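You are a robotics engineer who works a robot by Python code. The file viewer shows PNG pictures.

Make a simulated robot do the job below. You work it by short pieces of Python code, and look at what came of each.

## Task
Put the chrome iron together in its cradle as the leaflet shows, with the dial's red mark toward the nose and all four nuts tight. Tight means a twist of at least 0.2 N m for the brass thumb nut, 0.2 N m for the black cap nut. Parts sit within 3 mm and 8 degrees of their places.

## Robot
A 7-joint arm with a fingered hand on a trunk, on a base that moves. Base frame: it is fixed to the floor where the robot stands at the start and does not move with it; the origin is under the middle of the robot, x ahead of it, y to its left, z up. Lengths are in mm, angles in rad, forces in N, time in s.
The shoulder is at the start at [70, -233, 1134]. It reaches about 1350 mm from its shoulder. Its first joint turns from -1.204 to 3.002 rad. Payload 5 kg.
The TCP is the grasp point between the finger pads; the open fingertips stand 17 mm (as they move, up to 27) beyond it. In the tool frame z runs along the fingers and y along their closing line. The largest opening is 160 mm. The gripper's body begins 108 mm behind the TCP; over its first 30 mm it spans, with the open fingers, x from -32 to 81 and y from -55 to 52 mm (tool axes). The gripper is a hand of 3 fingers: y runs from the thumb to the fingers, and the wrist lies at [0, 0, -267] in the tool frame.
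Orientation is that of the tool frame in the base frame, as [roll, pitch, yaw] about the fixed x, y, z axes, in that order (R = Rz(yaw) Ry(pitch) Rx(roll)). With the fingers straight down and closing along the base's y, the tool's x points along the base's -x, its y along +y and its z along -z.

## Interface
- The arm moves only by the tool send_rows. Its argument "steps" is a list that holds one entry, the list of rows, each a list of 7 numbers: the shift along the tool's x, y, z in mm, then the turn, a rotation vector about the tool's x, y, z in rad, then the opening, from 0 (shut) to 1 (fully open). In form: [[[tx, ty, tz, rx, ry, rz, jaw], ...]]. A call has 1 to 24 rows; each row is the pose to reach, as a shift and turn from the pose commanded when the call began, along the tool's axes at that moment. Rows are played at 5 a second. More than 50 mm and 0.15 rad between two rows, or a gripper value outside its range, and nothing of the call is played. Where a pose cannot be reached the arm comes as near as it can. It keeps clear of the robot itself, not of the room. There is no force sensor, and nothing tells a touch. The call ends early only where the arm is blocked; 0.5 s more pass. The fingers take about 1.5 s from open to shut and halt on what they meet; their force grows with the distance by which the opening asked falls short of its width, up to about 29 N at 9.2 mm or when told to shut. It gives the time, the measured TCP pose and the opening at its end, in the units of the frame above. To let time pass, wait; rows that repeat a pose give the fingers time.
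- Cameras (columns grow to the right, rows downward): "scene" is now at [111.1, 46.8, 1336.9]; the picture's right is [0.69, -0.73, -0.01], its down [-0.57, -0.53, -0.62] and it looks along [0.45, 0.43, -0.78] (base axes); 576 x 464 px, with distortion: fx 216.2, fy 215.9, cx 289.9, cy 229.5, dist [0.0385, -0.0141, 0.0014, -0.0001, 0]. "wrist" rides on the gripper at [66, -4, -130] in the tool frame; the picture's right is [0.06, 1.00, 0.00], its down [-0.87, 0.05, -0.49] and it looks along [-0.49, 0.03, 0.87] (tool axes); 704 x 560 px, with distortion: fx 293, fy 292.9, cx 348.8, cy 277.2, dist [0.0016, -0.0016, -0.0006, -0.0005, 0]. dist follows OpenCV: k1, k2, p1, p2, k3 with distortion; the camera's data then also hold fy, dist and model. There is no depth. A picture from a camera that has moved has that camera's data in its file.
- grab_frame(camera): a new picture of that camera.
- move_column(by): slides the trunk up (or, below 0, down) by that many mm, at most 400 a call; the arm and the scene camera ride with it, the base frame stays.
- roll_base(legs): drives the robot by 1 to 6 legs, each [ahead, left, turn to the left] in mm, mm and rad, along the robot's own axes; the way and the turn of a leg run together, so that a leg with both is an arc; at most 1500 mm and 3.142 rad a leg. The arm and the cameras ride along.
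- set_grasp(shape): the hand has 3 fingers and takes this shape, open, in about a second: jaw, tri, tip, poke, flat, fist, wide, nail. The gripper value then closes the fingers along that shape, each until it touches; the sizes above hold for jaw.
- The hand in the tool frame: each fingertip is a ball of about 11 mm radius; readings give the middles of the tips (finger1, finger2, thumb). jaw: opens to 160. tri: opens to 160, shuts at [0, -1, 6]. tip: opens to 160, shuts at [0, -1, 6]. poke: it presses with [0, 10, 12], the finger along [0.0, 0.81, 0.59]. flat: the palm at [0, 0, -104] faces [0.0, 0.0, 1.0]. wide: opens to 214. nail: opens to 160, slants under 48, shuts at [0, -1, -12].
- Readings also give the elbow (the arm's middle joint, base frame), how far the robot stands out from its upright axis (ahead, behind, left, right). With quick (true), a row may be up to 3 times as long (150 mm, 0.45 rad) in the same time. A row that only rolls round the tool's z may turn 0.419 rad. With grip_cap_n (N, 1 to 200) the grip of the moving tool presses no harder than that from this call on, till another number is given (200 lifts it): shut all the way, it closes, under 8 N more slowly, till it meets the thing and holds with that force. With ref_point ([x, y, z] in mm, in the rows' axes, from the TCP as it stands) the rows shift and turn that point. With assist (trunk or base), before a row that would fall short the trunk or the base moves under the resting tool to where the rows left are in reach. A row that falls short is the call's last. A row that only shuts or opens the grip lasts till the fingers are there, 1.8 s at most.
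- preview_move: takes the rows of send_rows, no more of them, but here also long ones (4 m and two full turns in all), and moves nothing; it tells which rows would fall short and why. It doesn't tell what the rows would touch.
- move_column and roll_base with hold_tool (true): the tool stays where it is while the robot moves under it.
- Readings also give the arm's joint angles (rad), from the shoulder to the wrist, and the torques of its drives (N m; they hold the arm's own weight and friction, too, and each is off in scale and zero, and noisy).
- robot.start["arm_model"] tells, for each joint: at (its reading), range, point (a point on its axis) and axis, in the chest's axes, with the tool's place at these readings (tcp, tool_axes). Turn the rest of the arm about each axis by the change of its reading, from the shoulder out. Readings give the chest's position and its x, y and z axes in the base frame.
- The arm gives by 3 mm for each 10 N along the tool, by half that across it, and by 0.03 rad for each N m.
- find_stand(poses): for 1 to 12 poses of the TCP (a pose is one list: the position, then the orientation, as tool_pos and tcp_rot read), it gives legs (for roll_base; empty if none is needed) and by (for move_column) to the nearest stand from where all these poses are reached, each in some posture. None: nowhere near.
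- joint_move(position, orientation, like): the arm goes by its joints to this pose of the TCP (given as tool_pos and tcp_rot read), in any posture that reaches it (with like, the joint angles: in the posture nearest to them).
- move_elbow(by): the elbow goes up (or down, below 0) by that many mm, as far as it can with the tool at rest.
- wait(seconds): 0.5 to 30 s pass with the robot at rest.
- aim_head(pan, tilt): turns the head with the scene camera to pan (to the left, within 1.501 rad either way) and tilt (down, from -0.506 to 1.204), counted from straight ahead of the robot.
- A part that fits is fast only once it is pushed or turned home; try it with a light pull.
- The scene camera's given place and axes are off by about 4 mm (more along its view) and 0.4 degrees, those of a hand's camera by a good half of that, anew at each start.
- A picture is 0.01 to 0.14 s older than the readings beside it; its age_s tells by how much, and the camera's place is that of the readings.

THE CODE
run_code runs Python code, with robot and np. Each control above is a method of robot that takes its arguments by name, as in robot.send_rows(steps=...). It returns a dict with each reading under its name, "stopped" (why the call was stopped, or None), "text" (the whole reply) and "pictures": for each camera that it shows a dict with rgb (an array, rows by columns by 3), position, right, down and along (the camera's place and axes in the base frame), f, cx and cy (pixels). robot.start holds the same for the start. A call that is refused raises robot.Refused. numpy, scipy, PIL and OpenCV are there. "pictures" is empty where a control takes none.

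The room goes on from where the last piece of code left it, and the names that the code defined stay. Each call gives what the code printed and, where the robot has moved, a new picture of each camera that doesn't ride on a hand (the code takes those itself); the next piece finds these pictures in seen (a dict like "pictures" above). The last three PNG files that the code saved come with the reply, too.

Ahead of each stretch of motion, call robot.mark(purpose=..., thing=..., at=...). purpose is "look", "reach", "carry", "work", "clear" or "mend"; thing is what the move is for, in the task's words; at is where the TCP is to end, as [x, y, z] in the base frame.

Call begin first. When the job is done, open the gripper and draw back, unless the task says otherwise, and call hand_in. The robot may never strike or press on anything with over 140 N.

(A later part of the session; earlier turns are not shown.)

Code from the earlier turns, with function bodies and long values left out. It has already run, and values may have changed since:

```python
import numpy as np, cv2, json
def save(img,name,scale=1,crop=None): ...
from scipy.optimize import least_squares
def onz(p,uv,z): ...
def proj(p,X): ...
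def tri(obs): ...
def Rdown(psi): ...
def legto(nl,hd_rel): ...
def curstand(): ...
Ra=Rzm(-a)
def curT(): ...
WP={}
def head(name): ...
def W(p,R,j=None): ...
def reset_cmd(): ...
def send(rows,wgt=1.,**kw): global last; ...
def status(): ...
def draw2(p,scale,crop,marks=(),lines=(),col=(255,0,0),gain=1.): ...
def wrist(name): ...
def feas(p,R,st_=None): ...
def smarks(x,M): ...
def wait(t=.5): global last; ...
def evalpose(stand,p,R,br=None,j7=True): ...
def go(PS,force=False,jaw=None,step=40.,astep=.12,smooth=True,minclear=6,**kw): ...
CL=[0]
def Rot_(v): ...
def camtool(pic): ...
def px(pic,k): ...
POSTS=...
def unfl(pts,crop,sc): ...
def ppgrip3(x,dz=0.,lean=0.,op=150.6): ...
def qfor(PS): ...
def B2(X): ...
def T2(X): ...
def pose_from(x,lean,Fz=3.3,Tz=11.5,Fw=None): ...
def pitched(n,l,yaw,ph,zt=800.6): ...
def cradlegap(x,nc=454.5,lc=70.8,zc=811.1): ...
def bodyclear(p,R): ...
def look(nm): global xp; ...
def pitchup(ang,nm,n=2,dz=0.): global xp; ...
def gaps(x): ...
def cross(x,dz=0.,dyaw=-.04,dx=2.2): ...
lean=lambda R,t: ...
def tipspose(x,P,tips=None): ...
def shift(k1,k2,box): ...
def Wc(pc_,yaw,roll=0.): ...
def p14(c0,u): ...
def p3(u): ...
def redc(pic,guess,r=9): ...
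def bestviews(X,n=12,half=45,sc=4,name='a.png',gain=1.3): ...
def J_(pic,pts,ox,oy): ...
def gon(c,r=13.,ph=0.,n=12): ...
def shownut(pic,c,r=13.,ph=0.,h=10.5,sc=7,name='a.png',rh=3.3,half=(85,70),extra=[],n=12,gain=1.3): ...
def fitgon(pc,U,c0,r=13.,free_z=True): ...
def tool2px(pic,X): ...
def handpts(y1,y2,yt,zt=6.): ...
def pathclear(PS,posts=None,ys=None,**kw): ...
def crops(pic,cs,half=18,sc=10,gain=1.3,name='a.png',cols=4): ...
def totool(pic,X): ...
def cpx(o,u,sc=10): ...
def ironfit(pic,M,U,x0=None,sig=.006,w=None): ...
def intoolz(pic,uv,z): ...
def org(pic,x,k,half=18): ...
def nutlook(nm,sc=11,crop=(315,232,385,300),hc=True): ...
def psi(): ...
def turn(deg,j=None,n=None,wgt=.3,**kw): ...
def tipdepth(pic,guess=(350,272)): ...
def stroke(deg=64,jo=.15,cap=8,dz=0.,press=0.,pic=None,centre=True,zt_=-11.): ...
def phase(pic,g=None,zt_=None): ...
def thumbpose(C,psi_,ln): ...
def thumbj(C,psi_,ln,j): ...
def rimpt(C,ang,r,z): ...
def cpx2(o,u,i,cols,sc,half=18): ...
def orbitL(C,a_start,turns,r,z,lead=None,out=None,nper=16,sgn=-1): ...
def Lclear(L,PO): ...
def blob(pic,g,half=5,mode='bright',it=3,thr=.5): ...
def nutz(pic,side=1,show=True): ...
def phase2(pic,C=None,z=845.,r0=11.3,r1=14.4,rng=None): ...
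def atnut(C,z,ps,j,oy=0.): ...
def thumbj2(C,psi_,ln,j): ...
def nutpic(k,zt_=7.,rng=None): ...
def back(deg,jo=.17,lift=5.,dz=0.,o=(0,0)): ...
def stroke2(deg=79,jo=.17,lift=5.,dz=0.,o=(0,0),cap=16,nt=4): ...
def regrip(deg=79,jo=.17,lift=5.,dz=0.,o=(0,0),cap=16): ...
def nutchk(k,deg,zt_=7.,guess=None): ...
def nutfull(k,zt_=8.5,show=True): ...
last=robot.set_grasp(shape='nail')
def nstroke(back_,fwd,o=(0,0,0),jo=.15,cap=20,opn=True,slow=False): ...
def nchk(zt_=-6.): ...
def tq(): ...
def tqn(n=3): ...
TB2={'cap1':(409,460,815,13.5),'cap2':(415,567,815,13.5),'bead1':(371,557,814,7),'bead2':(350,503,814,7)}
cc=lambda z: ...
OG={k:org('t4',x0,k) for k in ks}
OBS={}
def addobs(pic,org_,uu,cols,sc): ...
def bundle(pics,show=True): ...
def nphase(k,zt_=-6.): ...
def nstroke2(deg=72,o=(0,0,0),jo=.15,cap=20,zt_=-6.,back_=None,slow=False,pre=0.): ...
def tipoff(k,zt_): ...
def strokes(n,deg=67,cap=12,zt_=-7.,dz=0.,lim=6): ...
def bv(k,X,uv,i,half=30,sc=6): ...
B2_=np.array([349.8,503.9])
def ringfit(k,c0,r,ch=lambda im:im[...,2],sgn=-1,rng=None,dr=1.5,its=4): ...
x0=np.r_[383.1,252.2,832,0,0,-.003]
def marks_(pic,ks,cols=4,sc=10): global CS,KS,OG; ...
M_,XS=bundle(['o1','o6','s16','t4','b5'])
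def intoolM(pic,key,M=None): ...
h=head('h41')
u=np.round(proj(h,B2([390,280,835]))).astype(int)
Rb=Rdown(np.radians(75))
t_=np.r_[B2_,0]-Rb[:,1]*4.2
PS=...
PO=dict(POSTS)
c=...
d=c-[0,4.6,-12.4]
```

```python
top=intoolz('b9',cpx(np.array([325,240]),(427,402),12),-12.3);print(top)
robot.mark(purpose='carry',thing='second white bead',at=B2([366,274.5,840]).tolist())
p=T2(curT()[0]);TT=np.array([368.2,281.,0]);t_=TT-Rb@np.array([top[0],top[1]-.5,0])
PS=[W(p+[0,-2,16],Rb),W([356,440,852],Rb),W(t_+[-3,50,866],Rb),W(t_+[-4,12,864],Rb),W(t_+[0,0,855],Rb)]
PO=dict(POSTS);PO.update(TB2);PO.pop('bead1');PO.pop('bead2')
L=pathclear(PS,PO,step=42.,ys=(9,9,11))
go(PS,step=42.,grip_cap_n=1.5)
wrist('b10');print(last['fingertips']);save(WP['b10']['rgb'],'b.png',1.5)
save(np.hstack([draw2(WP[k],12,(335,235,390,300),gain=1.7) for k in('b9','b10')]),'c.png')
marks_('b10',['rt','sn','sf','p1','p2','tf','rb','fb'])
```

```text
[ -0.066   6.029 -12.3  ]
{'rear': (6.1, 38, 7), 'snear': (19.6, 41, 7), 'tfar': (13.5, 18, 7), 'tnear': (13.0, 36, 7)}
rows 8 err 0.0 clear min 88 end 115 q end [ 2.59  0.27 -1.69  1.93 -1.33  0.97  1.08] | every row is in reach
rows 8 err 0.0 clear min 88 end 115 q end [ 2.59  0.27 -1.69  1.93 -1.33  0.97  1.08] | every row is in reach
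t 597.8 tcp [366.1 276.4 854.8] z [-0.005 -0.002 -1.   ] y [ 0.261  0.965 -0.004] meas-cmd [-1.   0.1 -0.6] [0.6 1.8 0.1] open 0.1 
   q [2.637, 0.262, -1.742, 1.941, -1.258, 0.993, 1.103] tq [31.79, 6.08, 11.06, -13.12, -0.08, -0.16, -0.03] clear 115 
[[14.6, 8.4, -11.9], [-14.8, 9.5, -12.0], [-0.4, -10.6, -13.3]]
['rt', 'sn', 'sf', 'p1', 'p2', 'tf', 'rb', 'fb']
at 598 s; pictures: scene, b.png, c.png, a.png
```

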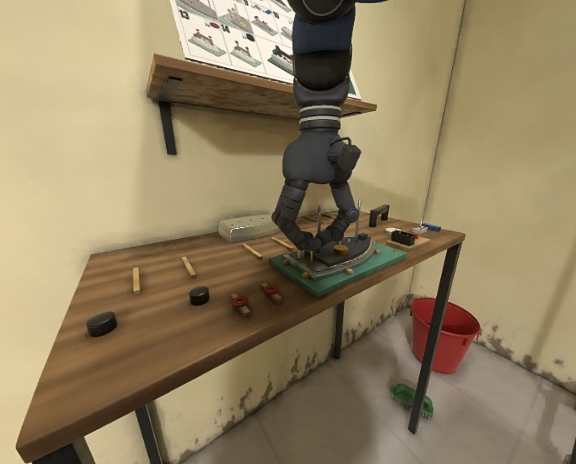

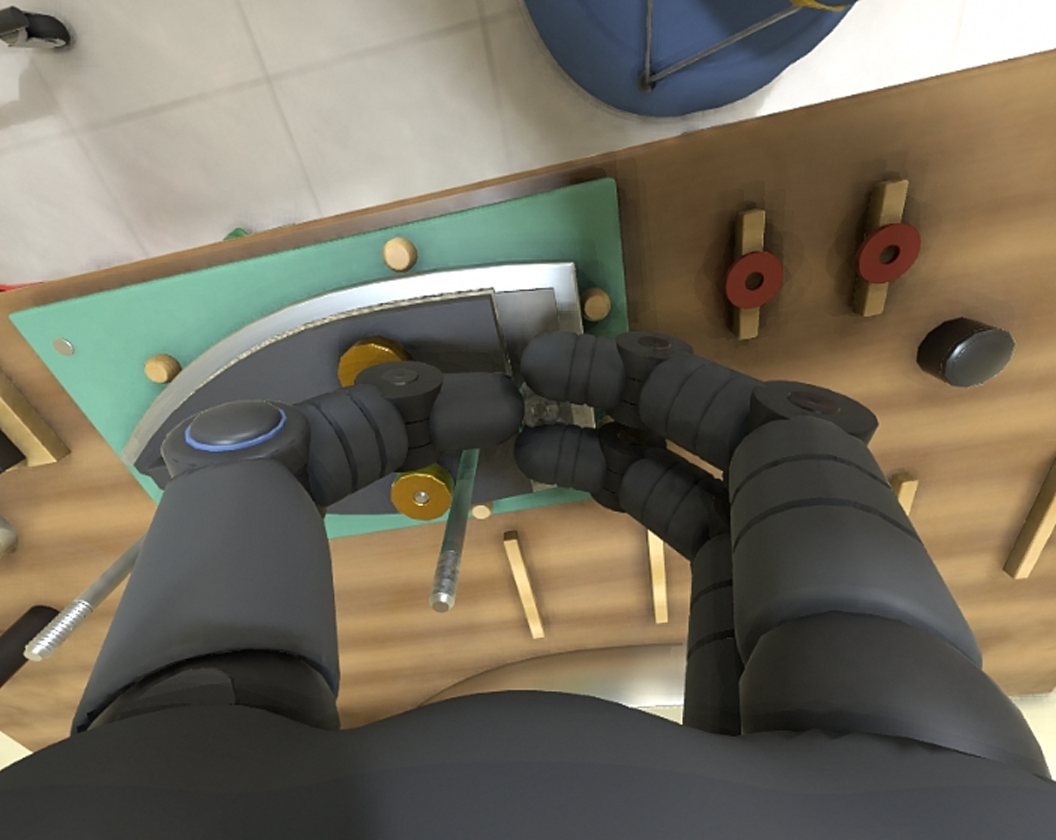

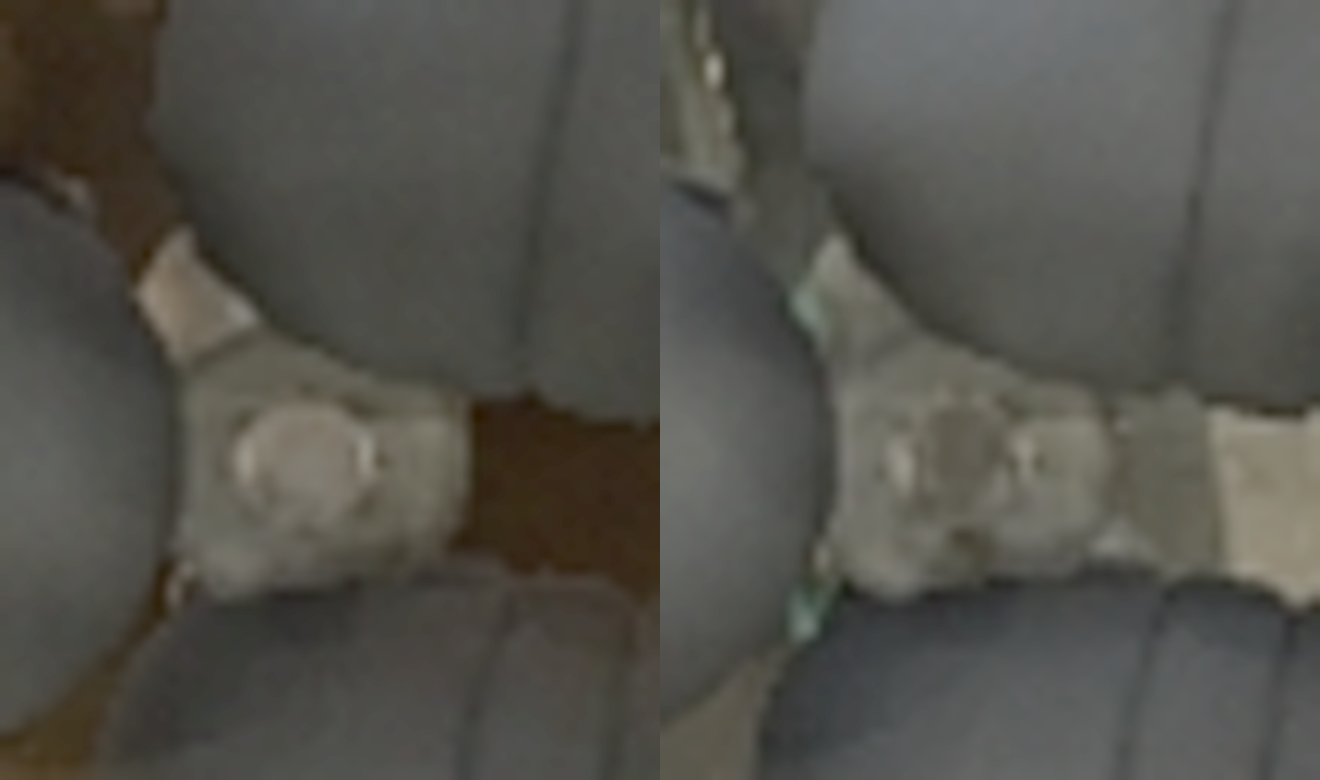

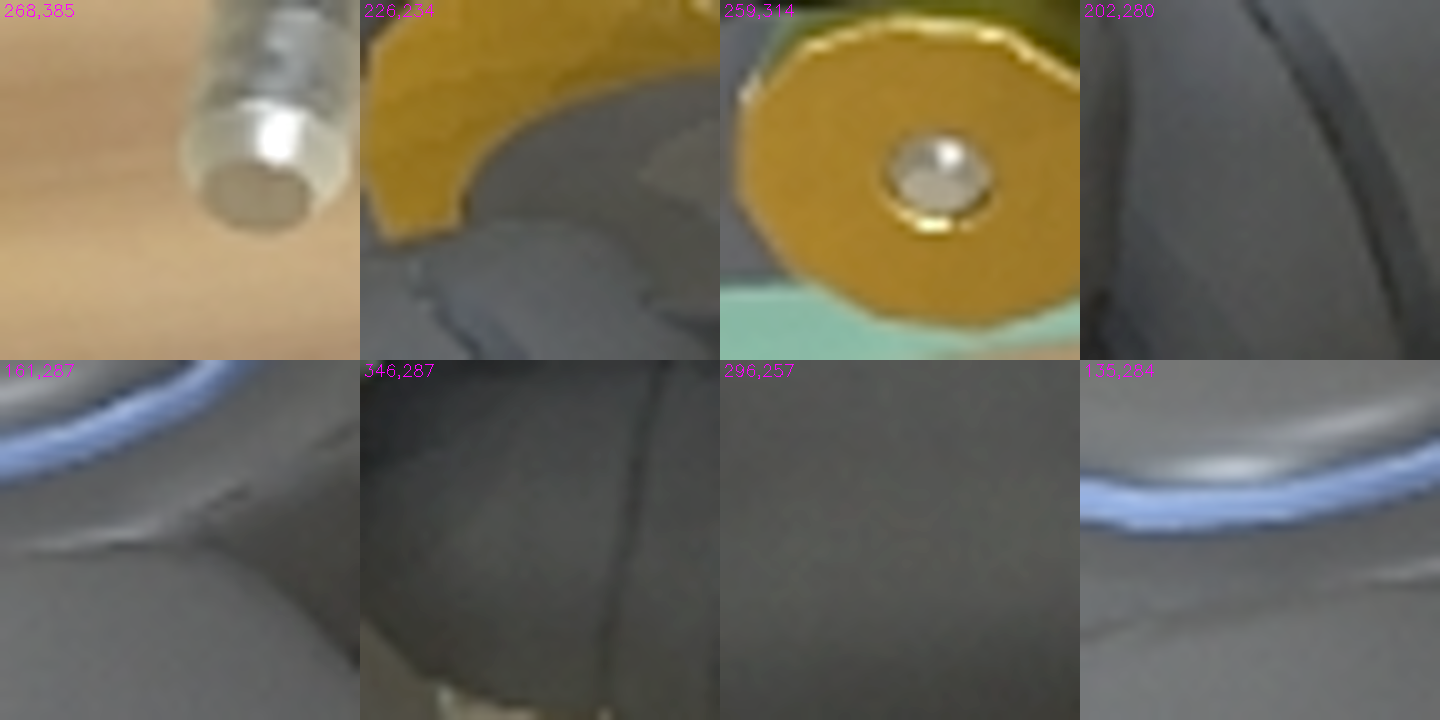

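```python
addobs('b10',OG,{'rt':(256,197),'sf':(932,187)},*CS)
im=np.vstack([np.hstack([draw2(WP['b5'],10,c,gain=1.3) for c in((364,105,400,141),(400,128,436,164),(418,117,454,153),(418,117,454,153))]),np.hstack([draw2(WP['b10'],10,c,gain=1.3) for c in((311,175,347,211),(351,174,387,210),(365,158,401,194),(4,418,40,454))])]);save(im,'a.png')
```

```text
at 598 s; pictures: a.png
```

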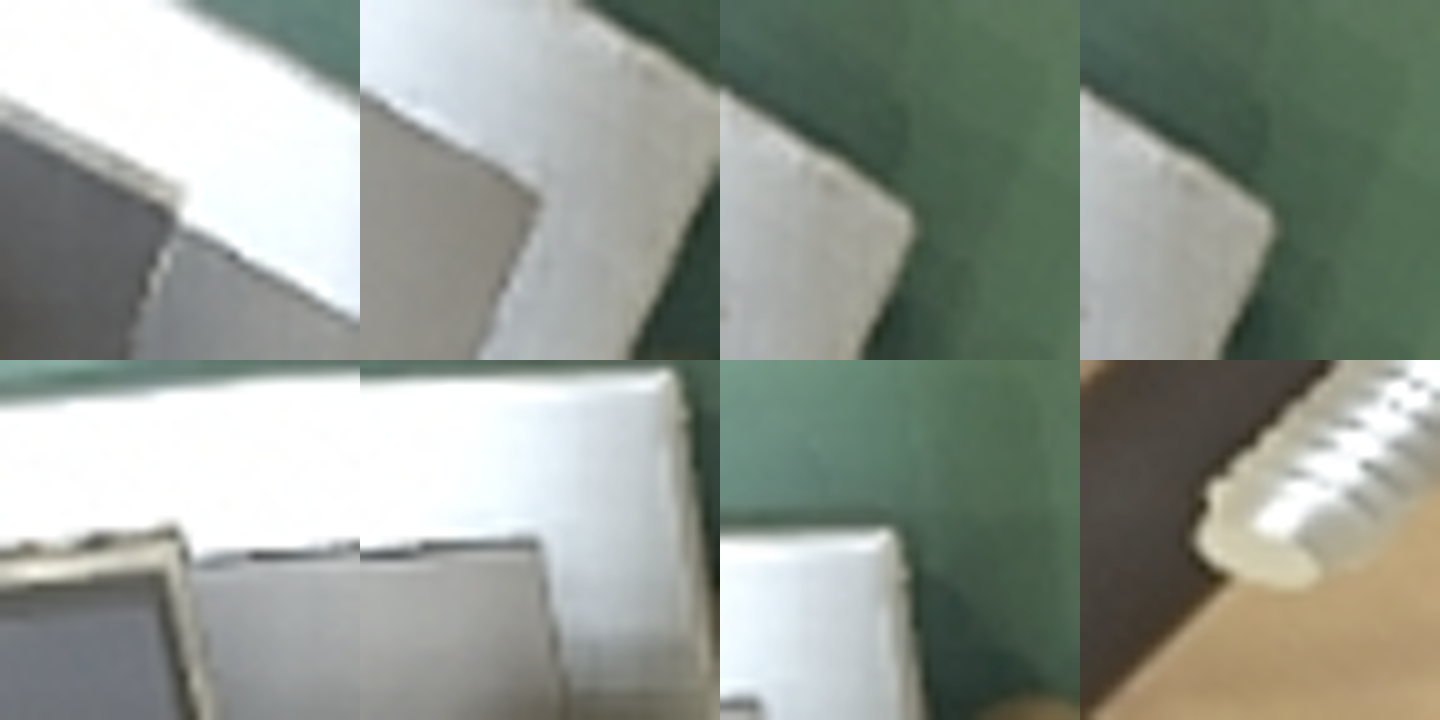

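```python
def inironz(pic,uv,z):
    pc=camtool(pic);o=least_squares(lambda v:(proj(pc,smarks(XS[pic],[(v[0],v[1],z)])).ravel()-uv),[0,0]);return (o.x[0],o.x[1],z)
EC=inironz('b5',cpx(np.array([400,128]),(542-360,198),10),-8.7);SC=inironz('b5',cpx(np.array([418,117]),(918-720,215),10),-13.5);print(EC,SC)
Ms=[M_['rt'],M_['sf'],M_['ft'],EC,SC];Us=[OBS['b10']['rt'],OBS['b10']['sf'],cpx(np.array([4,418]),(1266-1080,200),10),cpx(np.array([351,174]),(180,196),10),cpx(np.array([365,158]),(177,172),10)]
XS['b10']=ironfit('b10',Ms,Us,x0=x0,w=[.6,1,.4,.7,.5]);print(intoolM('b10','tn'),intoolz('b10',cpx(np.array([335,235]),(963-660,462),12),-12.3))
```

```text
(np.float64(-41.462749614342336), np.float64(37.918579938869215), -8.7) (np.float64(-48.81841940731928), np.float64(46.83158257121138), -13.5)
b10 iron [384.025 254.386 831.802   0.001   0.003  -0.012] res [[0.1, 0.1], [0.2, 0.0], [-0.3, -0.3], [-0.1, 0.0], [-0.3, 0.0]]
[-1.219  6.413  7.507] [ -0.076   5.874 -12.3  ]
at 598 s; pictures: none, as the robot has not moved
```

```python
send([[-1.1,1.2,3,0,0,0,.013],[-1.1,1.2,7,0,0,0,.013],[-1.1,1.2,11,0,0,0,.013],[-1.1,1.2,14.8,0,0,0,.013]]);status()
wrist('b11');print(last['fingertips'])
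save(np.hstack([draw2(WP[k],12,(335,235,390,300),gain=1.7) for k in('b10','b11')]),'a.png')
```

```text
t 598.9 tcp [366.9 276.1 842.2] z [-0.007 -0.005 -1.   ] y [ 0.263  0.965 -0.007] meas-cmd [-1.4 -1.   1.5] [-1.8  3.3 -1.7] open 0.1 
   q [2.615, 0.262, -1.733, 1.962, -1.246, 0.969, 1.131] tq [31.02, 6.24, 13.08, -13.54, -0.02, -0.14, -0.05] clear 114 
[[15.5, 7.9, -11.6], [-14.9, 8.3, -12.5], [0.5, -10.8, -13.8]]
at 599 s; pictures: scene, a.png
```

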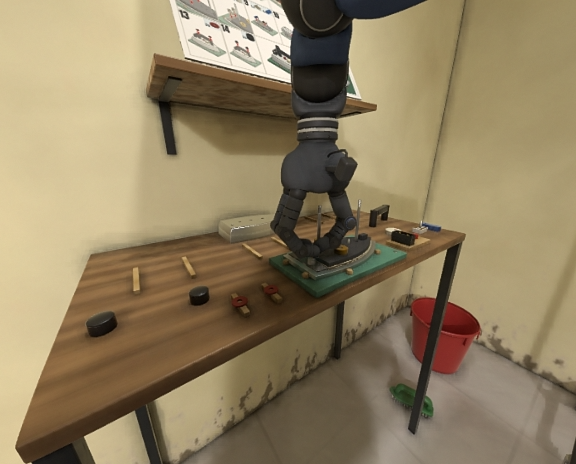

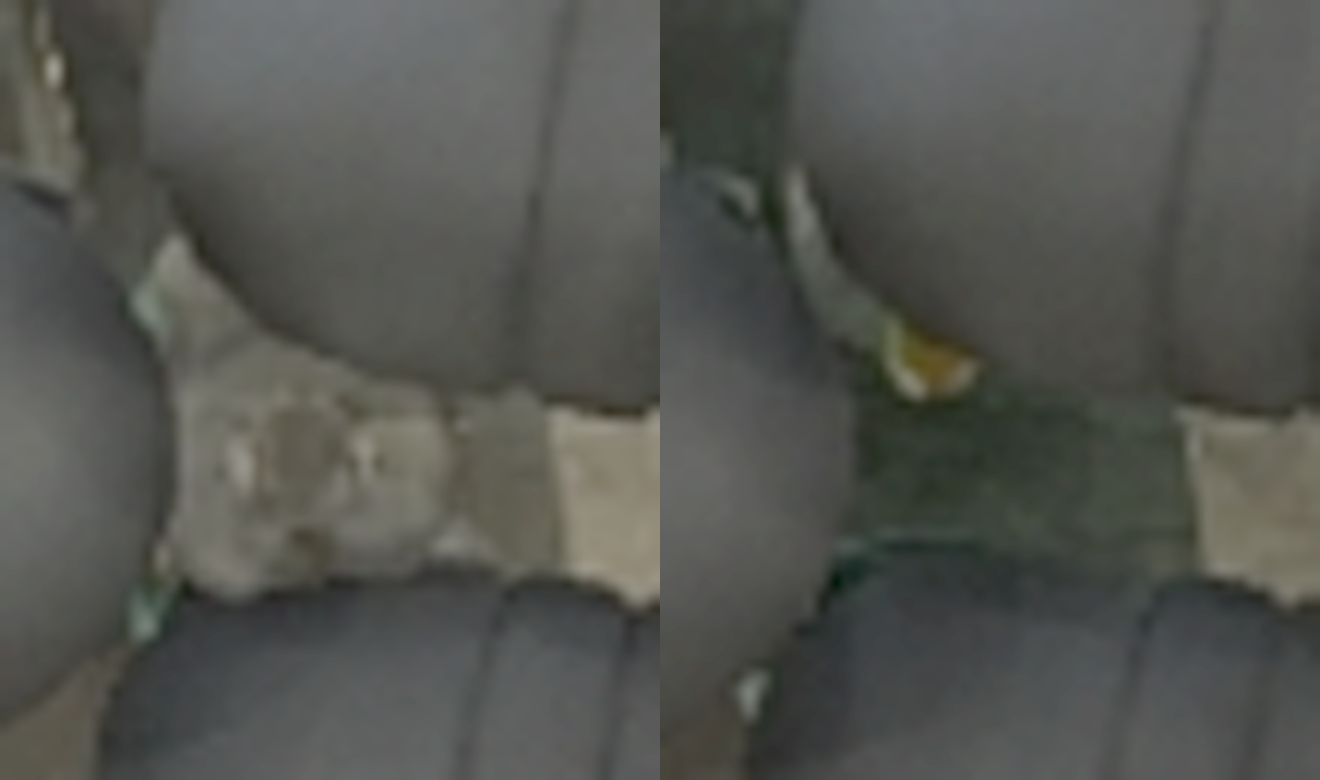

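```python
robot.mark(purpose='clear',thing='second white bead',at=B2([366,277,865]).tolist())
send([[0,0,-3,0,0,0,.05],[1,0,-14,0,0,0,.12],[2,0,-30,0,0,0,.2]],grip_cap_n=200)
wrist('b12');h=head('h42');u=np.round(proj(h,B2([385,280,835]))).astype(int)
save(np.hstack([draw2(WP['b12'],8,(310,205,400,290),gain=1.6),draw2(h,14,(u[0]-28,u[1]-25,u[0]+28,u[1]+24),gain=1.5)[:680]]),'a.png')
def bestviews(X,n=8,half=45,sc=4,name='a.png',gain=1.3,mind=60):
    X=B2(X);L=[]
    for k,p in WP.items():
        if 'tp' not in p: continue
        v=X-p['position'];d=v@p['along']
        if d<=mind or d/np.linalg.norm(v)<.55: continue
        uv=proj(p,X);h,w=p['rgb'].shape[:2]
        if 25<uv[0]<w-25 and 25<uv[1]<450 and not(uv[1]>250 and (40<uv[0]<225 or 460<uv[0]<660)): L.append((np.linalg.norm(v),k,uv))
    L.sort(key=lambda t:t[0]);ims=[];print([(k,int(d)) for d,k,uv in L[:n]])
    for d,k,uv in L[:n]:
        u=np.round(uv).astype(int);hh=half
        im=cv2.copyMakeBorder(WP[k]['rgb'],200,200,200,200,0)[u[1]+200-hh:u[1]+200+hh,u[0]+200-hh:u[0]+200+hh];im=cv2.resize(im,(2*half*sc,2*half*sc),interpolation=cv2.INTER_CUBIC);im=(255*(im/255.)**(1/gain)).astype(np.uint8)
        cv2.putText(im,'%s %d'%(k,d),(3,18),0,.6,(255,255,0),2);ims.append(im)
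    while len(ims)%4: ims.append(ims[0]*0)
    save(np.vstack([np.hstack(ims[i:i+4]) for i in range(0,len(ims),4)]),name)
bestviews([383,-160,808],n=12,name='b.png')
save(draw2(WP['leaf'],9,(255,165,425,275),gain=1.0),'c.png')
```

```text
[('p29', 313), ('p31', 487), ('m19', 496), ('m18', 501), ('p30', 501), ('m17', 503)]
at 600 s; pictures: scene, a.png, b.png, c.png
```

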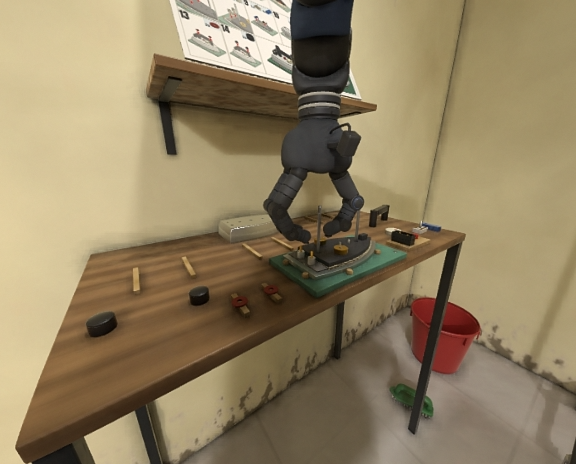

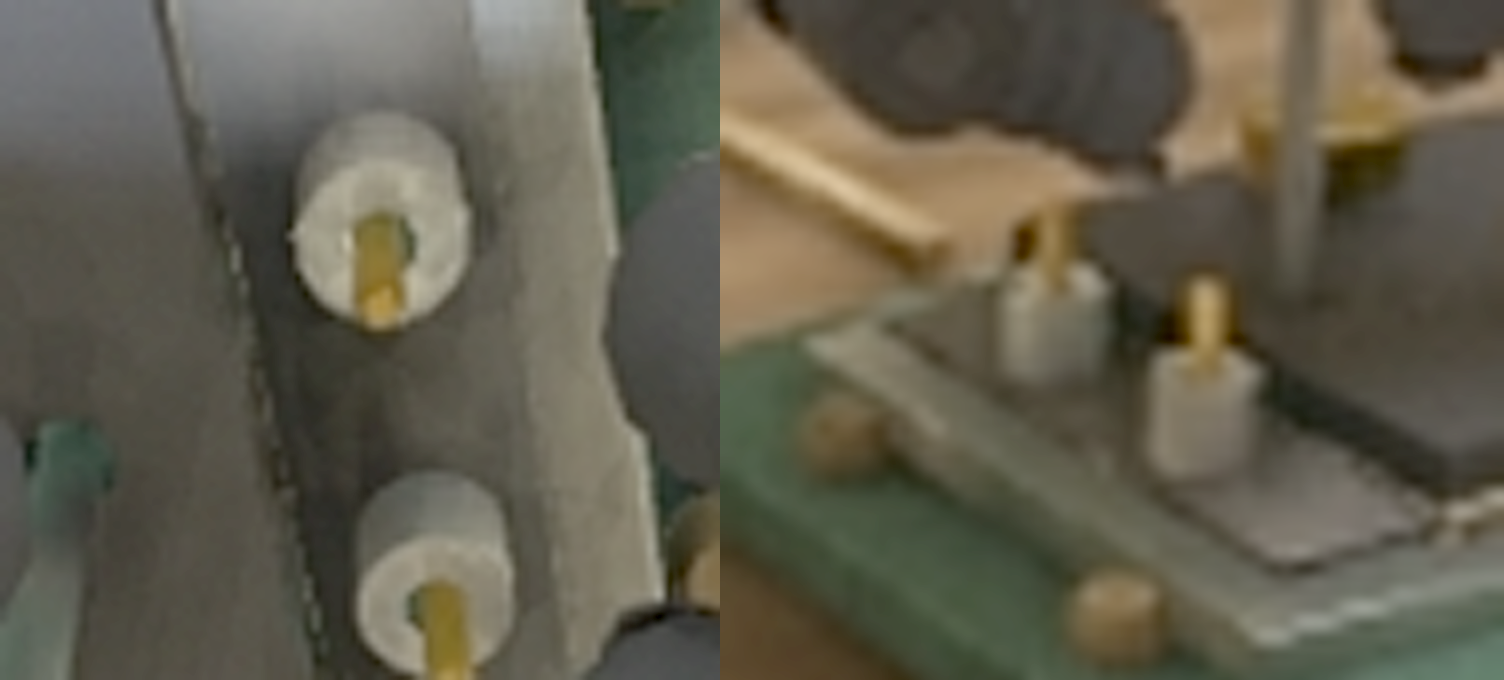

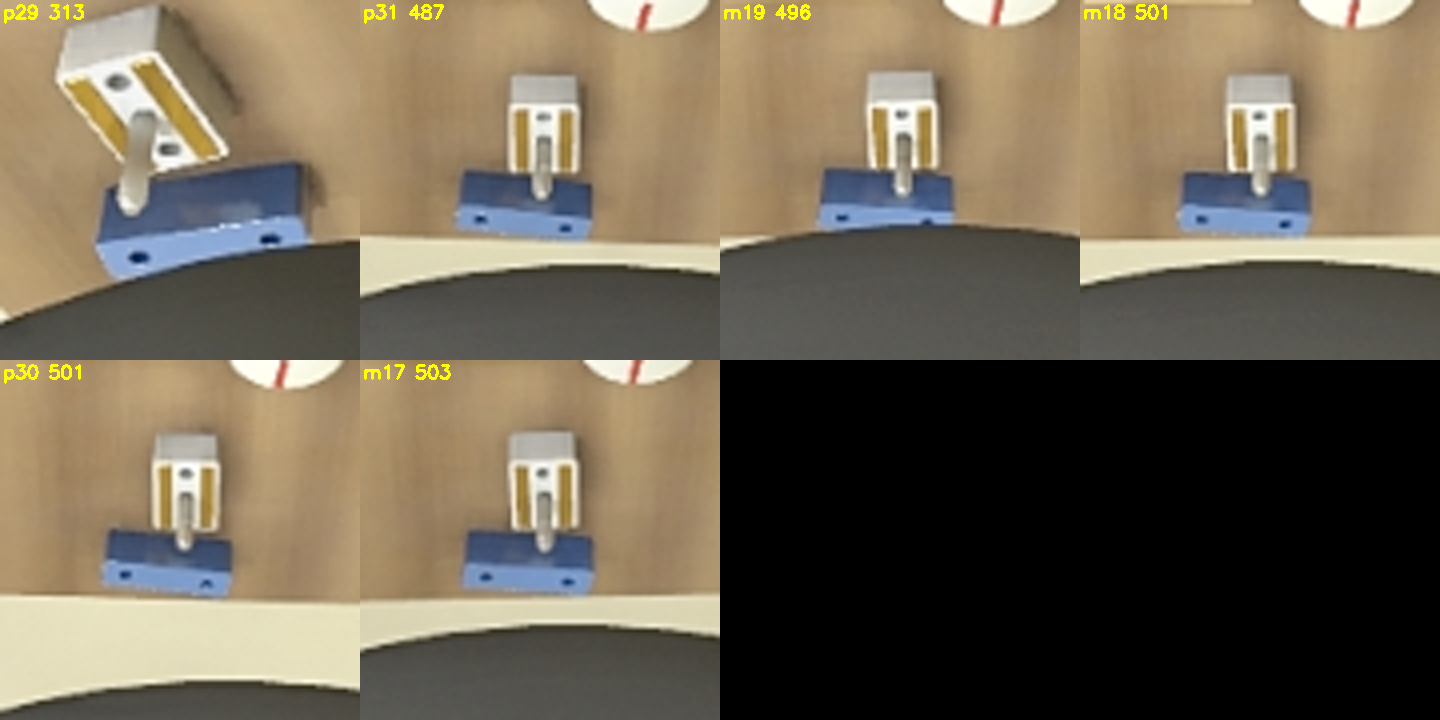

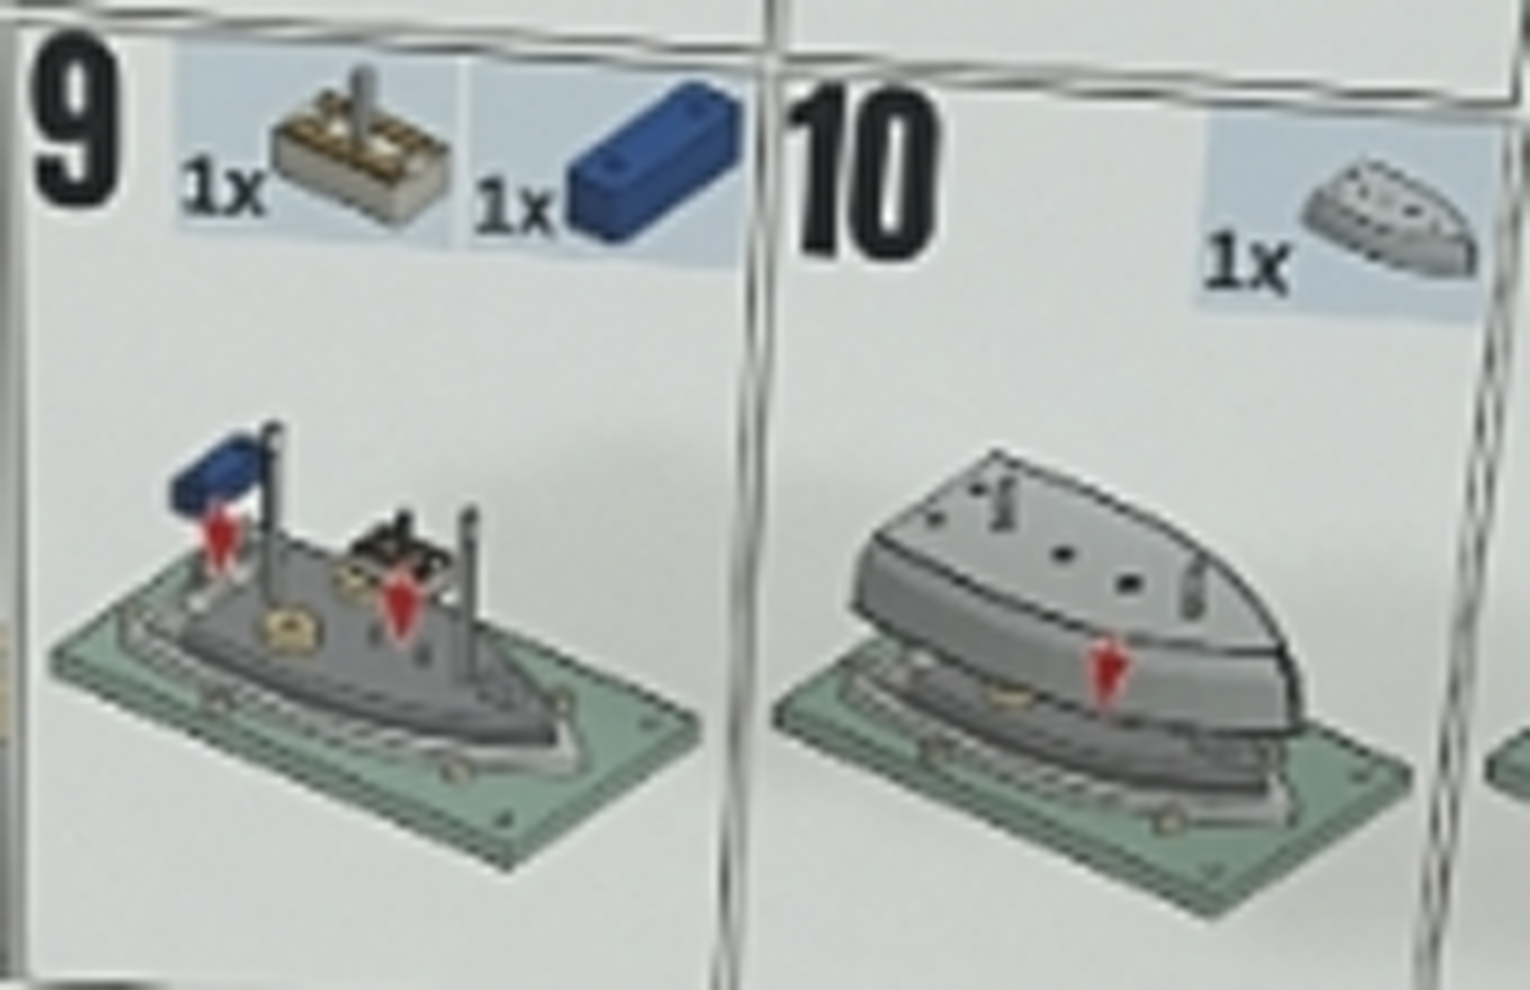

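```python
X=[383,-160,808]
def bv(k,X,uv,i,half=45,sc=4):
    u=np.round(proj(WP[k],B2(X))).astype(int);return cpx(u-half,(uv[0]-i%4*2*half*sc,uv[1]-i//4*2*half*sc),sc)
pts={'th_hole_rear':((118,82),(543,117)),'spindle':((132,205),(542,191)),'th_c1':((57,76),(508,104)),'th_c2':((156,52),(578,104)),'th_c3':((229,153),(582,172)),'bl_h1':((139,258),(480,219)),'bl_h2':((270,240),(565,228)),'bl_c1':((98,241),(457,205)),'bl_c2':((303,219),(591,218))}
for k,(u1,u2) in pts.items():
    ob=[(camtool('p29'),bv('p29',X,u1,0)),(camtool('p31'),bv('p31',X,u2,1))];r=tri(ob);print(k,T2(r[0]).round(1),r[1],'at 814:',T2(onz(ob[0][0],ob[0][1],814)).round(1),T2(onz(ob[1][0],ob[1][1],814)).round(1))
print(curstand())
```

```text
th_hole_rear [ 383.7 -124.4  810.9] [array([-0. ,  0.1]), array([ 0. , -0.1])] at 814: [ 386.2 -120.3  814. ] [ 383.7 -119.9  814. ]
spindle [ 384.4 -137.2  830.1] [array([ 0. , -0.4]), array([-0. ,  0.3])] at 814: [ 370.2 -162.8  814. ] [ 384.5 -164.3  814. ]
th_c1 [ 371.4 -119.6  809.6] [array([-0. ,  0.2]), array([ 0. , -0.1])] at 814: [ 375.2 -113.9  814. ] [ 371.6 -113.2  814. ]
th_c2 [ 395.6 -117.5  810.7] [array([ 0. , -0.5]), array([-0.1,  0.3])] at 814: [ 397.6 -114.   814. ] [ 395.5 -111.9  814. ]
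th_c3 [ 398.5 -152.   814. ] [array([-0. , -0.2]), array([-0. ,  0.1])] at 814: [ 398.4 -152.2  814. ] [ 398.5 -151.6  814. ]
bl_h1 [ 361.7 -185.4  813. ] [array([0., 0.]), array([ 0., -0.])] at 814: [ 362.6 -183.7  814. ] [ 361.8 -183.7  814. ]
bl_h2 [ 393.7 -190.   812.9] [array([-0., -0.]), array([-0.,  0.])] at 814: [ 394.5 -188.2  814. ] [ 393.7 -187.9  814. ]
bl_c1 [ 353.  -180.   810.6] [array([-0. ,  0.6]), array([ 0.1, -0.4])] at 814: [ 356.7 -173.5  814. ] [ 353.4 -175.   814. ]
bl_c2 [ 403.3 -186.5  811.3] [array([-0. , -0.5]), array([-0. ,  0.3])] at 814: [ 404.8 -182.8  814. ] [ 403.1 -180.8  814. ]
(np.float64(3.8600446752852964), np.float64(598.9807593363118), np.float64(-0.9114731726113973), np.float64(736.8))
at 600 s; pictures: none, as the robot has not moved
```

```python
st0=curstand()
targets={'thermo':([384.6,-137,801],0),'thermoH':([384.6,-137,900],0),'block':([377.7,-187.7,820],-8),'block180':([377.7,-187.7,820],172),'blockH':([377.7,-187.7,900],-8),'dial':([414.5,-53,801],0),'lamp':([355,-36,830],0),'handle':([497,-110,860],90),'iron':([383,182,832],0),'ironH':([383,182,990],0),'term':([383,280,850],0)}
for st in (st0,(3.9,560,-.98,760),(3.9,500,-.91,740),(3.9,450,-.91,740),(3.9,400,-.91,740),(3.9,300,-.91,740)):
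    print(np.round(st,2))
    for k,(p_,ps) in targets.items(): print('   ',k,feas(p_,Rdown(np.radians(ps)),st))
print(last['stands out'])
```

```text
[  3.86 598.98  -0.91 736.8 ]
    thermo n8 best 0.18 q[ 2.51  0.27 -2.38  1.43 -1.29  0.94  1.57] room 90 self 110
    thermoH n3 best 0.03 q[ 2.59  0.13 -2.53  1.24 -1.4   1.16  1.34] room 87 self 93
    block n9 best 0.10 q[ 2.49  0.23 -2.47  1.28 -1.34  1.01  1.54] room 91 self 106
    block180 n9 best 0.10 q[ 2.49  0.23 -2.47  1.28 -1.34  1.01 -1.6 ] room 91 self 106
    blockH none
    dial n13 best 0.25 q[ 2.55  0.24 -2.31  1.55 -1.2   0.95  1.78] room 75 self 106
    lamp n10 best 0.25 q[ 2.65  0.31 -2.32  1.66 -1.22  0.97  1.78] room 129 self 116
    handle n7 best -0.42 q[ 2.51 -0.02 -2.55  1.13 -1.23  1.23 -0.05] room -21 self 74
    iron n15 best 0.30 q[ 2.66  0.28 -1.98  1.89 -1.16  0.96  2.25] room 101 self 110
    ironH n8 best 0.09 q[ 2.88  0.13 -2.16  1.59 -1.37  1.27  1.83] room 142 self 82
    term n13 best 0.29 q[ 2.67  0.24 -1.82  1.93 -1.15  1.    2.43] room 99 self 105
[  3.9  560.    -0.98 760.  ]
    thermo n12 best 0.25 q[ 2.5   0.23 -2.32  1.51 -1.19  0.92  1.7 ] room 100 self 104
    thermoH n10 best 0.14 q[ 2.59  0.13 -2.4   1.34 -1.32  1.11  1.49] room 100 self 92
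    block n10 best 0.20 q[ 2.48  0.21 -2.37  1.37 -1.27  0.96  1.68] room 101 self 102
    block180 n10 best 0.20 q[ 2.48  0.21 -2.37  1.37 -1.27  0.96 -1.47] room 101 self 102
    blockH n6 best 0.08 q[ 2.55  0.1  -2.48  1.23 -1.36  1.14  1.49] room 101 self 89
    dial n16 best 0.32 q[ 2.53  0.2  -2.22  1.61 -1.14  0.92  1.88] room 79 self 99
    lamp n14 best 0.31 q[ 2.63  0.27 -2.25  1.73 -1.11  0.95  1.91] room 129 self 109
    handle n17 best -0.11 q[ 2.58 -0.07 -2.56  1.28 -0.84  1.23  0.31] room -5 self 69
    iron n15 best 0.34 q[ 2.62  0.22 -1.89  1.92 -1.1   0.93  2.36] room 101 self 102
    ironH n12 best 0.13 q[ 2.83  0.12 -2.    1.64 -1.3   1.23  1.99] room 142 self 83
    term n13 best 0.33 q[ 2.64  0.17 -1.73  1.96 -1.09  0.97  2.54] room 99 self 95
[  3.9  500.    -0.91 740.  ]
    thermo n11 best 0.26 q[ 2.59  0.29 -2.31  1.65 -1.17  0.93  1.83] room 108 self 112
    thermoH n10 best 0.16 q[ 2.68  0.2  -2.38  1.48 -1.3   1.11  1.62] room 107 self 101
    block n10 best 0.20 q[ 2.57  0.29 -2.35  1.53 -1.26  0.95  1.81] room 111 self 112
    block180 n10 best 0.20 q[ 2.57  0.29 -2.35  1.53 -1.26  0.95 -1.34] room 111 self 112
    blockH n6 best 0.11 q[ 2.64  0.19 -2.44  1.38 -1.36  1.11  1.62] room 111 self 100
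    dial n15 best 0.34 q[ 2.6   0.25 -2.21  1.72 -1.13  0.93  2.02] room 81 self 106
    lamp n13 best 0.28 q[ 2.69  0.33 -2.19  1.82 -1.16  0.96  2.02] room 129 self 118
    handle n17 best 0.01 q[ 2.68 -0.02 -2.56  1.42 -0.76  1.22  0.47] room 0 self 76
    iron n12 best 0.30 q[ 2.66  0.24 -1.84  1.97 -1.1   0.98  2.49] room 101 self 105
    ironH n8 best 0.09 q[ 2.88  0.14 -1.96  1.67 -1.34  1.26  2.07] room 142 self 82
    term n12 best 0.31 q[ 2.64  0.18 -1.64  1.97 -1.15  1.    2.64] room 99 self 96
[  3.9  450.    -0.91 740.  ]
    thermo n12 best 0.30 q[ 2.61  0.3  -2.23  1.73 -1.17  0.92  1.94] room 114 self 114
    thermoH n13 best 0.21 q[ 2.72  0.21 -2.32  1.57 -1.25  1.1   1.75] room 112 self 104
    block n11 best 0.25 q[ 2.61  0.29 -2.31  1.63 -1.2   0.95  1.94] room 121 self 112
    block180 n11 best 0.25 q[ 2.61  0.29 -2.31  1.63 -1.2   0.95 -1.2 ] room 121 self 112
    blockH n10 best 0.16 q[ 2.7   0.2  -2.4   1.5  -1.27  1.11  1.78] room 123 self 102
    dial n17 best 0.35 q[ 2.61  0.25 -2.13  1.79 -1.11  0.92  2.12] room 81 self 106
    lamp n15 best 0.28 q[ 2.68  0.34 -2.1   1.88 -1.16  0.95  2.12] room 129 self 118
    handle n20 best 0.06 q[ 2.72 -0.01 -2.5   1.5  -0.72  1.2   0.58] room 3 self 73
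    iron n12 best 0.32 q[ 2.65  0.21 -1.74  1.99 -1.1   0.98  2.59] room 101 self 101
    ironH n8 best 0.10 q[ 2.87  0.13 -1.86  1.69 -1.34  1.26  2.17] room 142 self 80
    term n13 best 0.25 q[ 2.64  0.13 -1.57  1.97 -1.13  1.01  2.75] room 99 self 90
[  3.9  400.    -0.91 740.  ]
    thermo n14 best 0.32 q[ 2.65  0.29 -2.21  1.81 -1.09  0.93  2.07] room 119 self 112
    thermoH n16 best 0.21 q[ 2.75  0.22 -2.27  1.65 -1.2   1.11  1.88] room 116 self 105
    block n13 best 0.28 q[ 2.65  0.29 -2.28  1.72 -1.13  0.96  2.07] room 131 self 112
    block180 n13 best 0.28 q[ 2.65  0.29 -2.28  1.72 -1.13  0.96 -1.07] room 131 self 112
    blockH n13 best 0.22 q[ 2.74  0.21 -2.35  1.59 -1.22  1.11  1.91] room 132 self 104
    dial n17 best 0.35 q[ 2.62  0.24 -2.06  1.84 -1.1   0.92  2.23] room 81 self 105
    lamp n12 best 0.29 q[ 2.66  0.34 -1.99  1.93 -1.18  0.95  2.23] room 129 self 118
    handle n24 best 0.11 q[ 2.76 -0.01 -2.44  1.57 -0.68  1.19  0.68] room 6 self 68
    iron n12 best 0.31 q[ 2.64  0.17 -1.66  2.   -1.08  0.98  2.7 ] room 101 self 96
    ironH n9 best 0.10 q[ 2.86  0.12 -1.77  1.7  -1.33  1.27  2.28] room 142 self 76
    term n9 best 0.20 q[ 2.55  0.06 -1.4   1.95 -1.27  0.97  2.8 ] room 99 self 81
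[  3.9  300.    -0.91 740.  ]
    thermo n15 best 0.32 q[ 2.65  0.29 -2.04  1.92 -1.08  0.92  2.28] room 124 self 111
    thermoH n14 best 0.20 q[ 2.73  0.25 -2.04  1.76 -1.26  1.07  2.07] room 117 self 108
    block n15 best 0.30 q[ 2.67  0.3  -2.12  1.85 -1.12  0.95  2.28] room 144 self 113
    block180 n15 best 0.30 q[ 2.67  0.3  -2.12  1.85 -1.12  0.95 -0.86] room 144 self 113
    blockH n16 best 0.21 q[ 2.76  0.24 -2.17  1.72 -1.21  1.09  2.12] room 145 self 108
    dial n15 best 0.35 q[ 2.61  0.21 -1.9   1.92 -1.08  0.92  2.43] room 81 self 101
    lamp n10 best 0.31 q[ 2.66  0.3  -1.83  2.01 -1.13  0.97  2.46] room 129 self 113
    handle n29 best 0.17 q[ 2.8  -0.   -2.29  1.66 -0.69  1.16  0.84] room 9 self 63
    iron n8 best 0.17 q[ 2.5   0.05 -1.37  1.97 -1.29  0.92  2.83] room 101 self 79
    ironH n10 best 0.12 q[ 2.84  0.05 -1.58  1.69 -1.34  1.26  2.46] room 142 self 62
    term n4 best 0.07 q[ 2.52 -0.09 -1.23  1.89 -1.34  0.94  2.93] room 99 self 63
[546.0, 280.0, 280.0, 415.0]
at 600 s; pictures: none, as the robot has not moved
```

```python
def fs(p,R,st):
    Q,m,cr,cs,E=evalpose(st,p,R,0,j7=False)
    if len(Q)==0: return -9
    return np.minimum(m,np.minimum(cr/50,cs/100)).max()
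Rd=lambda ps:Rdown(np.radians(ps))
TG={'thermo':([384.6,-137,801],Rd(0)),'blockH':([377.7,-187.7,880],Rd(-8)),'block':([377.7,-187.7,820],Rd(-8)),'handle':([505,-120,860],Rot_(np.array([0,-.3,0]))@Rd(90)),'ironH':([383,182,990],Rd(0)),'iron':([383,182,832],Rd(0)),'term':([383,280,850],Rd(0)),'rearH':([383,252,950],Rd(0)),
    'wash':([358,419,810],Rd(90)),'cap1':([409,460,801],Rd(0)),'cap2':([415,567,801],Rd(0)),'cap2H':([415,567,860],Rd(0)),'cover':([640,235,850],Rot_(np.array([0,-.58,0]))@Rd(90))}
print(list(TG))
for bl in(560,520,480,440):
    for hd in(-.8,-.91,-1.02):
        for bz in(737,790):
            v=[fs(p_,R_,(3.9,bl,hd,bz)) for p_,R_ in TG.values()];print(bl,hd,bz,np.round(v,2),round(min(v),2))
```

```text
['thermo', 'blockH', 'block', 'handle', 'ironH', 'iron', 'term', 'rearH', 'wash', 'cap1', 'cap2', 'cap2H', 'cover']
560 -0.8 737 [0.14 0.07 0.1  0.35 0.05 0.27 0.28 0.14 0.36 0.36 0.33 0.3  0.35] 0.05
560 -0.8 790 [0.19 0.1  0.16 0.36 0.13 0.34 0.32 0.2  0.33 0.43 0.31 0.33 0.34] 0.1
560 -0.91 737 [0.21 0.06 0.15 0.38 0.08 0.28 0.3  0.15 0.38 0.37 0.28 0.29 0.36] 0.06
560 -0.91 790 [0.24 0.12 0.18 0.42 0.16 0.34 0.35 0.24 0.37 0.39 0.26 0.29 0.35] 0.12
560 -1.02 737 [0.25 0.09 0.18 0.44 0.1  0.32 0.3  0.17 0.36 0.34 0.24 0.24 0.36] 0.09
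560 -1.02 790 [0.29 0.16 0.22 0.45 0.19 0.38 0.37 0.24 0.4  0.33 0.22 0.24 0.35] 0.16
520 -0.8 737 [0.19 0.07 0.13 0.37 0.07 0.28 0.29 0.13 0.38 0.37 0.29 0.29 0.35] 0.07
520 -0.8 790 [0.24 0.13 0.18 0.4  0.15 0.31 0.35 0.23 0.34 0.4  0.27 0.28 0.34] 0.13
520 -0.91 737 [0.24 0.12 0.19 0.42 0.08 0.3  0.29 0.16 0.37 0.36 0.24 0.24 0.36] 0.08
520 -0.91 790 [0.26 0.16 0.22 0.43 0.17 0.37 0.37 0.23 0.38 0.34 0.22 0.24 0.34] 0.16
520 -1.02 737 [0.29 0.15 0.22 0.45 0.1  0.34 0.3  0.18 0.35 0.31 0.18 0.18 0.36] 0.1
520 -1.02 790 [0.31 0.21 0.25 0.48 0.19 0.38 0.38 0.24 0.38 0.29 0.16 0.18 0.35] 0.16
480 -0.8 737 [0.23 0.11 0.16 0.38 0.06 0.29 0.29 0.15 0.36 0.37 0.24 0.25 0.35] 0.06
480 -0.8 790 [0.24 0.17 0.19 0.42 0.14 0.36 0.37 0.22 0.37 0.35 0.22 0.24 0.33] 0.14
480 -0.91 737 [0.27 0.16 0.22 0.44 0.09 0.33 0.3  0.17 0.36 0.32 0.18 0.19 0.36] 0.09
480 -0.91 790 [0.32 0.2  0.26 0.46 0.18 0.37 0.38 0.24 0.4  0.3  0.16 0.18 0.34] 0.16
480 -1.02 737 [0.32 0.19 0.26 0.47 0.11 0.32 0.31 0.19 0.37 0.27 0.1  0.09 0.36] 0.09
480 -1.02 790 [0.35 0.25 0.3  0.52 0.19 0.37 0.38 0.25 0.35 0.25 0.09 0.1  0.35] 0.09
440 -0.8 737 [0.25 0.15 0.21 0.38 0.07 0.31 0.3  0.17 0.38 0.32 0.18 0.18 0.35] 0.07
440 -0.8 790 [0.29 0.2  0.25 0.43 0.17 0.34 0.38 0.23 0.39 0.3  0.15 0.18 0.33] 0.15
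440 -0.91 737 [0.32 0.2  0.25 0.42 0.1  0.31 0.31 0.18 0.36 0.27 0.09 0.09 0.36] 0.09
440 -0.91 790 [0.33 0.25 0.27 0.46 0.19 0.35 0.39 0.25 0.35 0.25 0.08 0.1  0.34] 0.08
440 -1.02 737 [ 0.35  0.24  0.3   0.45  0.1   0.32  0.31  0.19  0.32  0.23  0.   -0.03  0.36] -0.03
440 -1.02 790 [ 0.38  0.28  0.33  0.5   0.19  0.37  0.38  0.25  0.3   0.2  -0.    0.01  0.34] -0.0
at 600 s; pictures: none, as the robot has not moved
```

```python
robot.mark(purpose='reach',thing='thermostat',at=B2([384.6,-137,801]).tolist())
last=robot.move_column(by=53);reset_cmd();status()
p,R=curT();p=T2(p);R=Ra.T@R
PS=[W([362,262,948],Rd(72),.22),W([372,170,952],Rd(48),.24),W([382,40,935],Rd(14),.25),W([384.6,-47,895],Rd(0),.25)]
PO=dict(POSTS);L=pathclear(PS,PO,step=40.,astep=.14)
if CL[0]>8:
    go(PS,step=40.,astep=.14)
    st=curstand();leg=legto((st[0],510),st[2]);print(leg)
    last=robot.roll_base(legs=[leg]);reset_cmd();status();print(curstand())
    wrist('c1');save(WP['c1']['rgb'],'a.png',1.5)
```

```text
t 601.4 tcp [366.2 276.5 923.9] z [-0.004 -0.004 -1.   ] y [ 0.263  0.965 -0.005] meas-cmd [0. 0. 0.] [0. 0. 0.] open 30.1 
   q [2.662, 0.255, -1.752, 1.916, -1.271, 1.021, 1.075] tq [30.58, 6.29, 11.36, -13.59, -0.18, -0.06, -0.14] clear 117 
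{}
rows 12 err 0.0 clear min 93 end 97 q end [ 2.53  0.3  -2.15  1.53 -1.46  0.9   1.65] | every row is in reach
rows 12 err 0.0 clear min 93 end 97 q end [ 2.53  0.3  -2.15  1.53 -1.46  0.9   1.65] | every row is in reach
t 604.4 tcp [385.7 -44.9 895.3] z [ 0.002 -0.001 -1.   ] y [1.    0.003 0.002] meas-cmd [0.2 1.  0.1] [-0.5 -0.7  1. ] open 38.0 
   q [2.606, 0.267, -2.276, 1.559, -1.297, 0.974, 1.719] tq [43.09, 1.74, 12.25, -13.12, 0.08, -0.08, -0.1] clear 98 
[76.09252845104204, -55.20430717400506, 0.0014748574931089387]
t 605.6 tcp [ 390.2 -136.8  898.6] z [ 0.004 -0.003 -1.   ] y [1.    0.006 0.004] meas-cmd [0. 0. 0.] [0. 0. 0.] open 38.0 
   q [2.608, 0.265, -2.274, 1.559, -1.297, 0.976, 1.719] tq [39.6, 2.83, 10.12, -13.06, 0.11, -0.09, -0.18] clear 107 
(np.float64(6.8128832694202375), np.float64(505.57342159330057), np.float64(-0.910221548836146), np.float64(789.9))
at 606 s; pictures: scene, a.png
```

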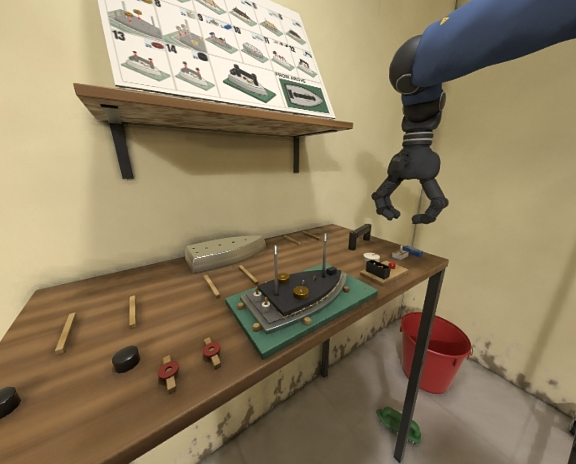

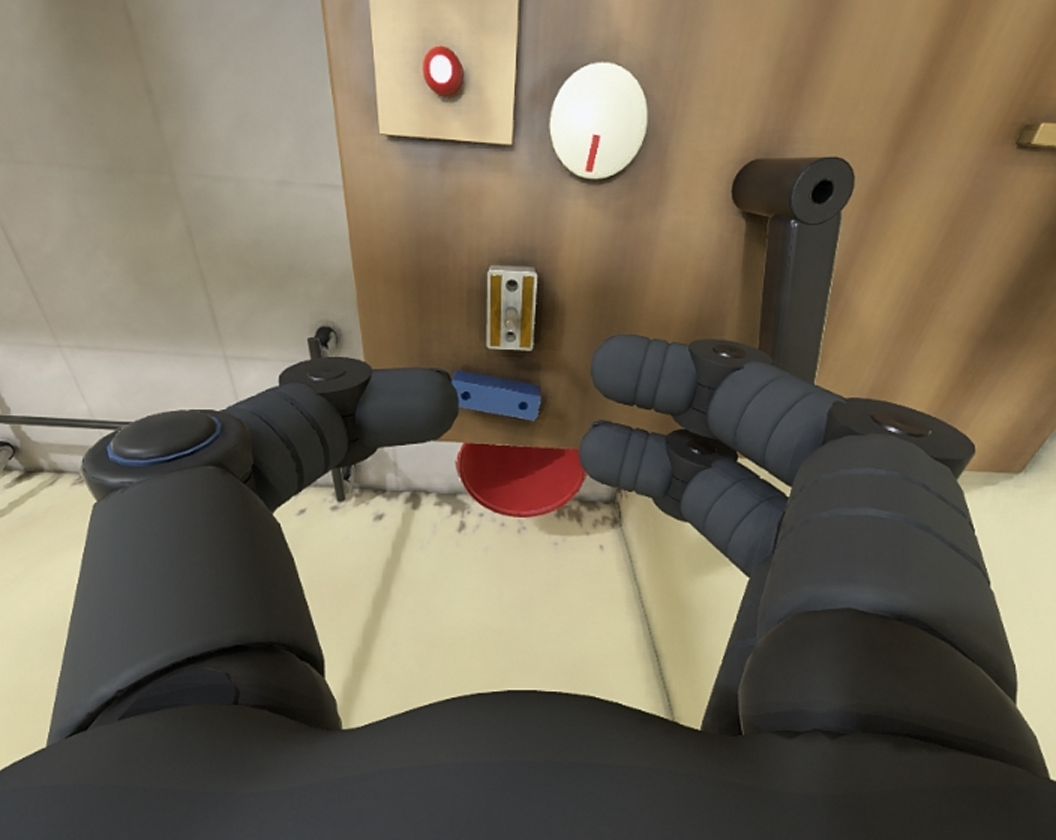

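```python
save(draw2(WP['c1'],10,(295,168,385,288),gain=1.2),'a.png')
```

```text
at 606 s; pictures: a.png
```

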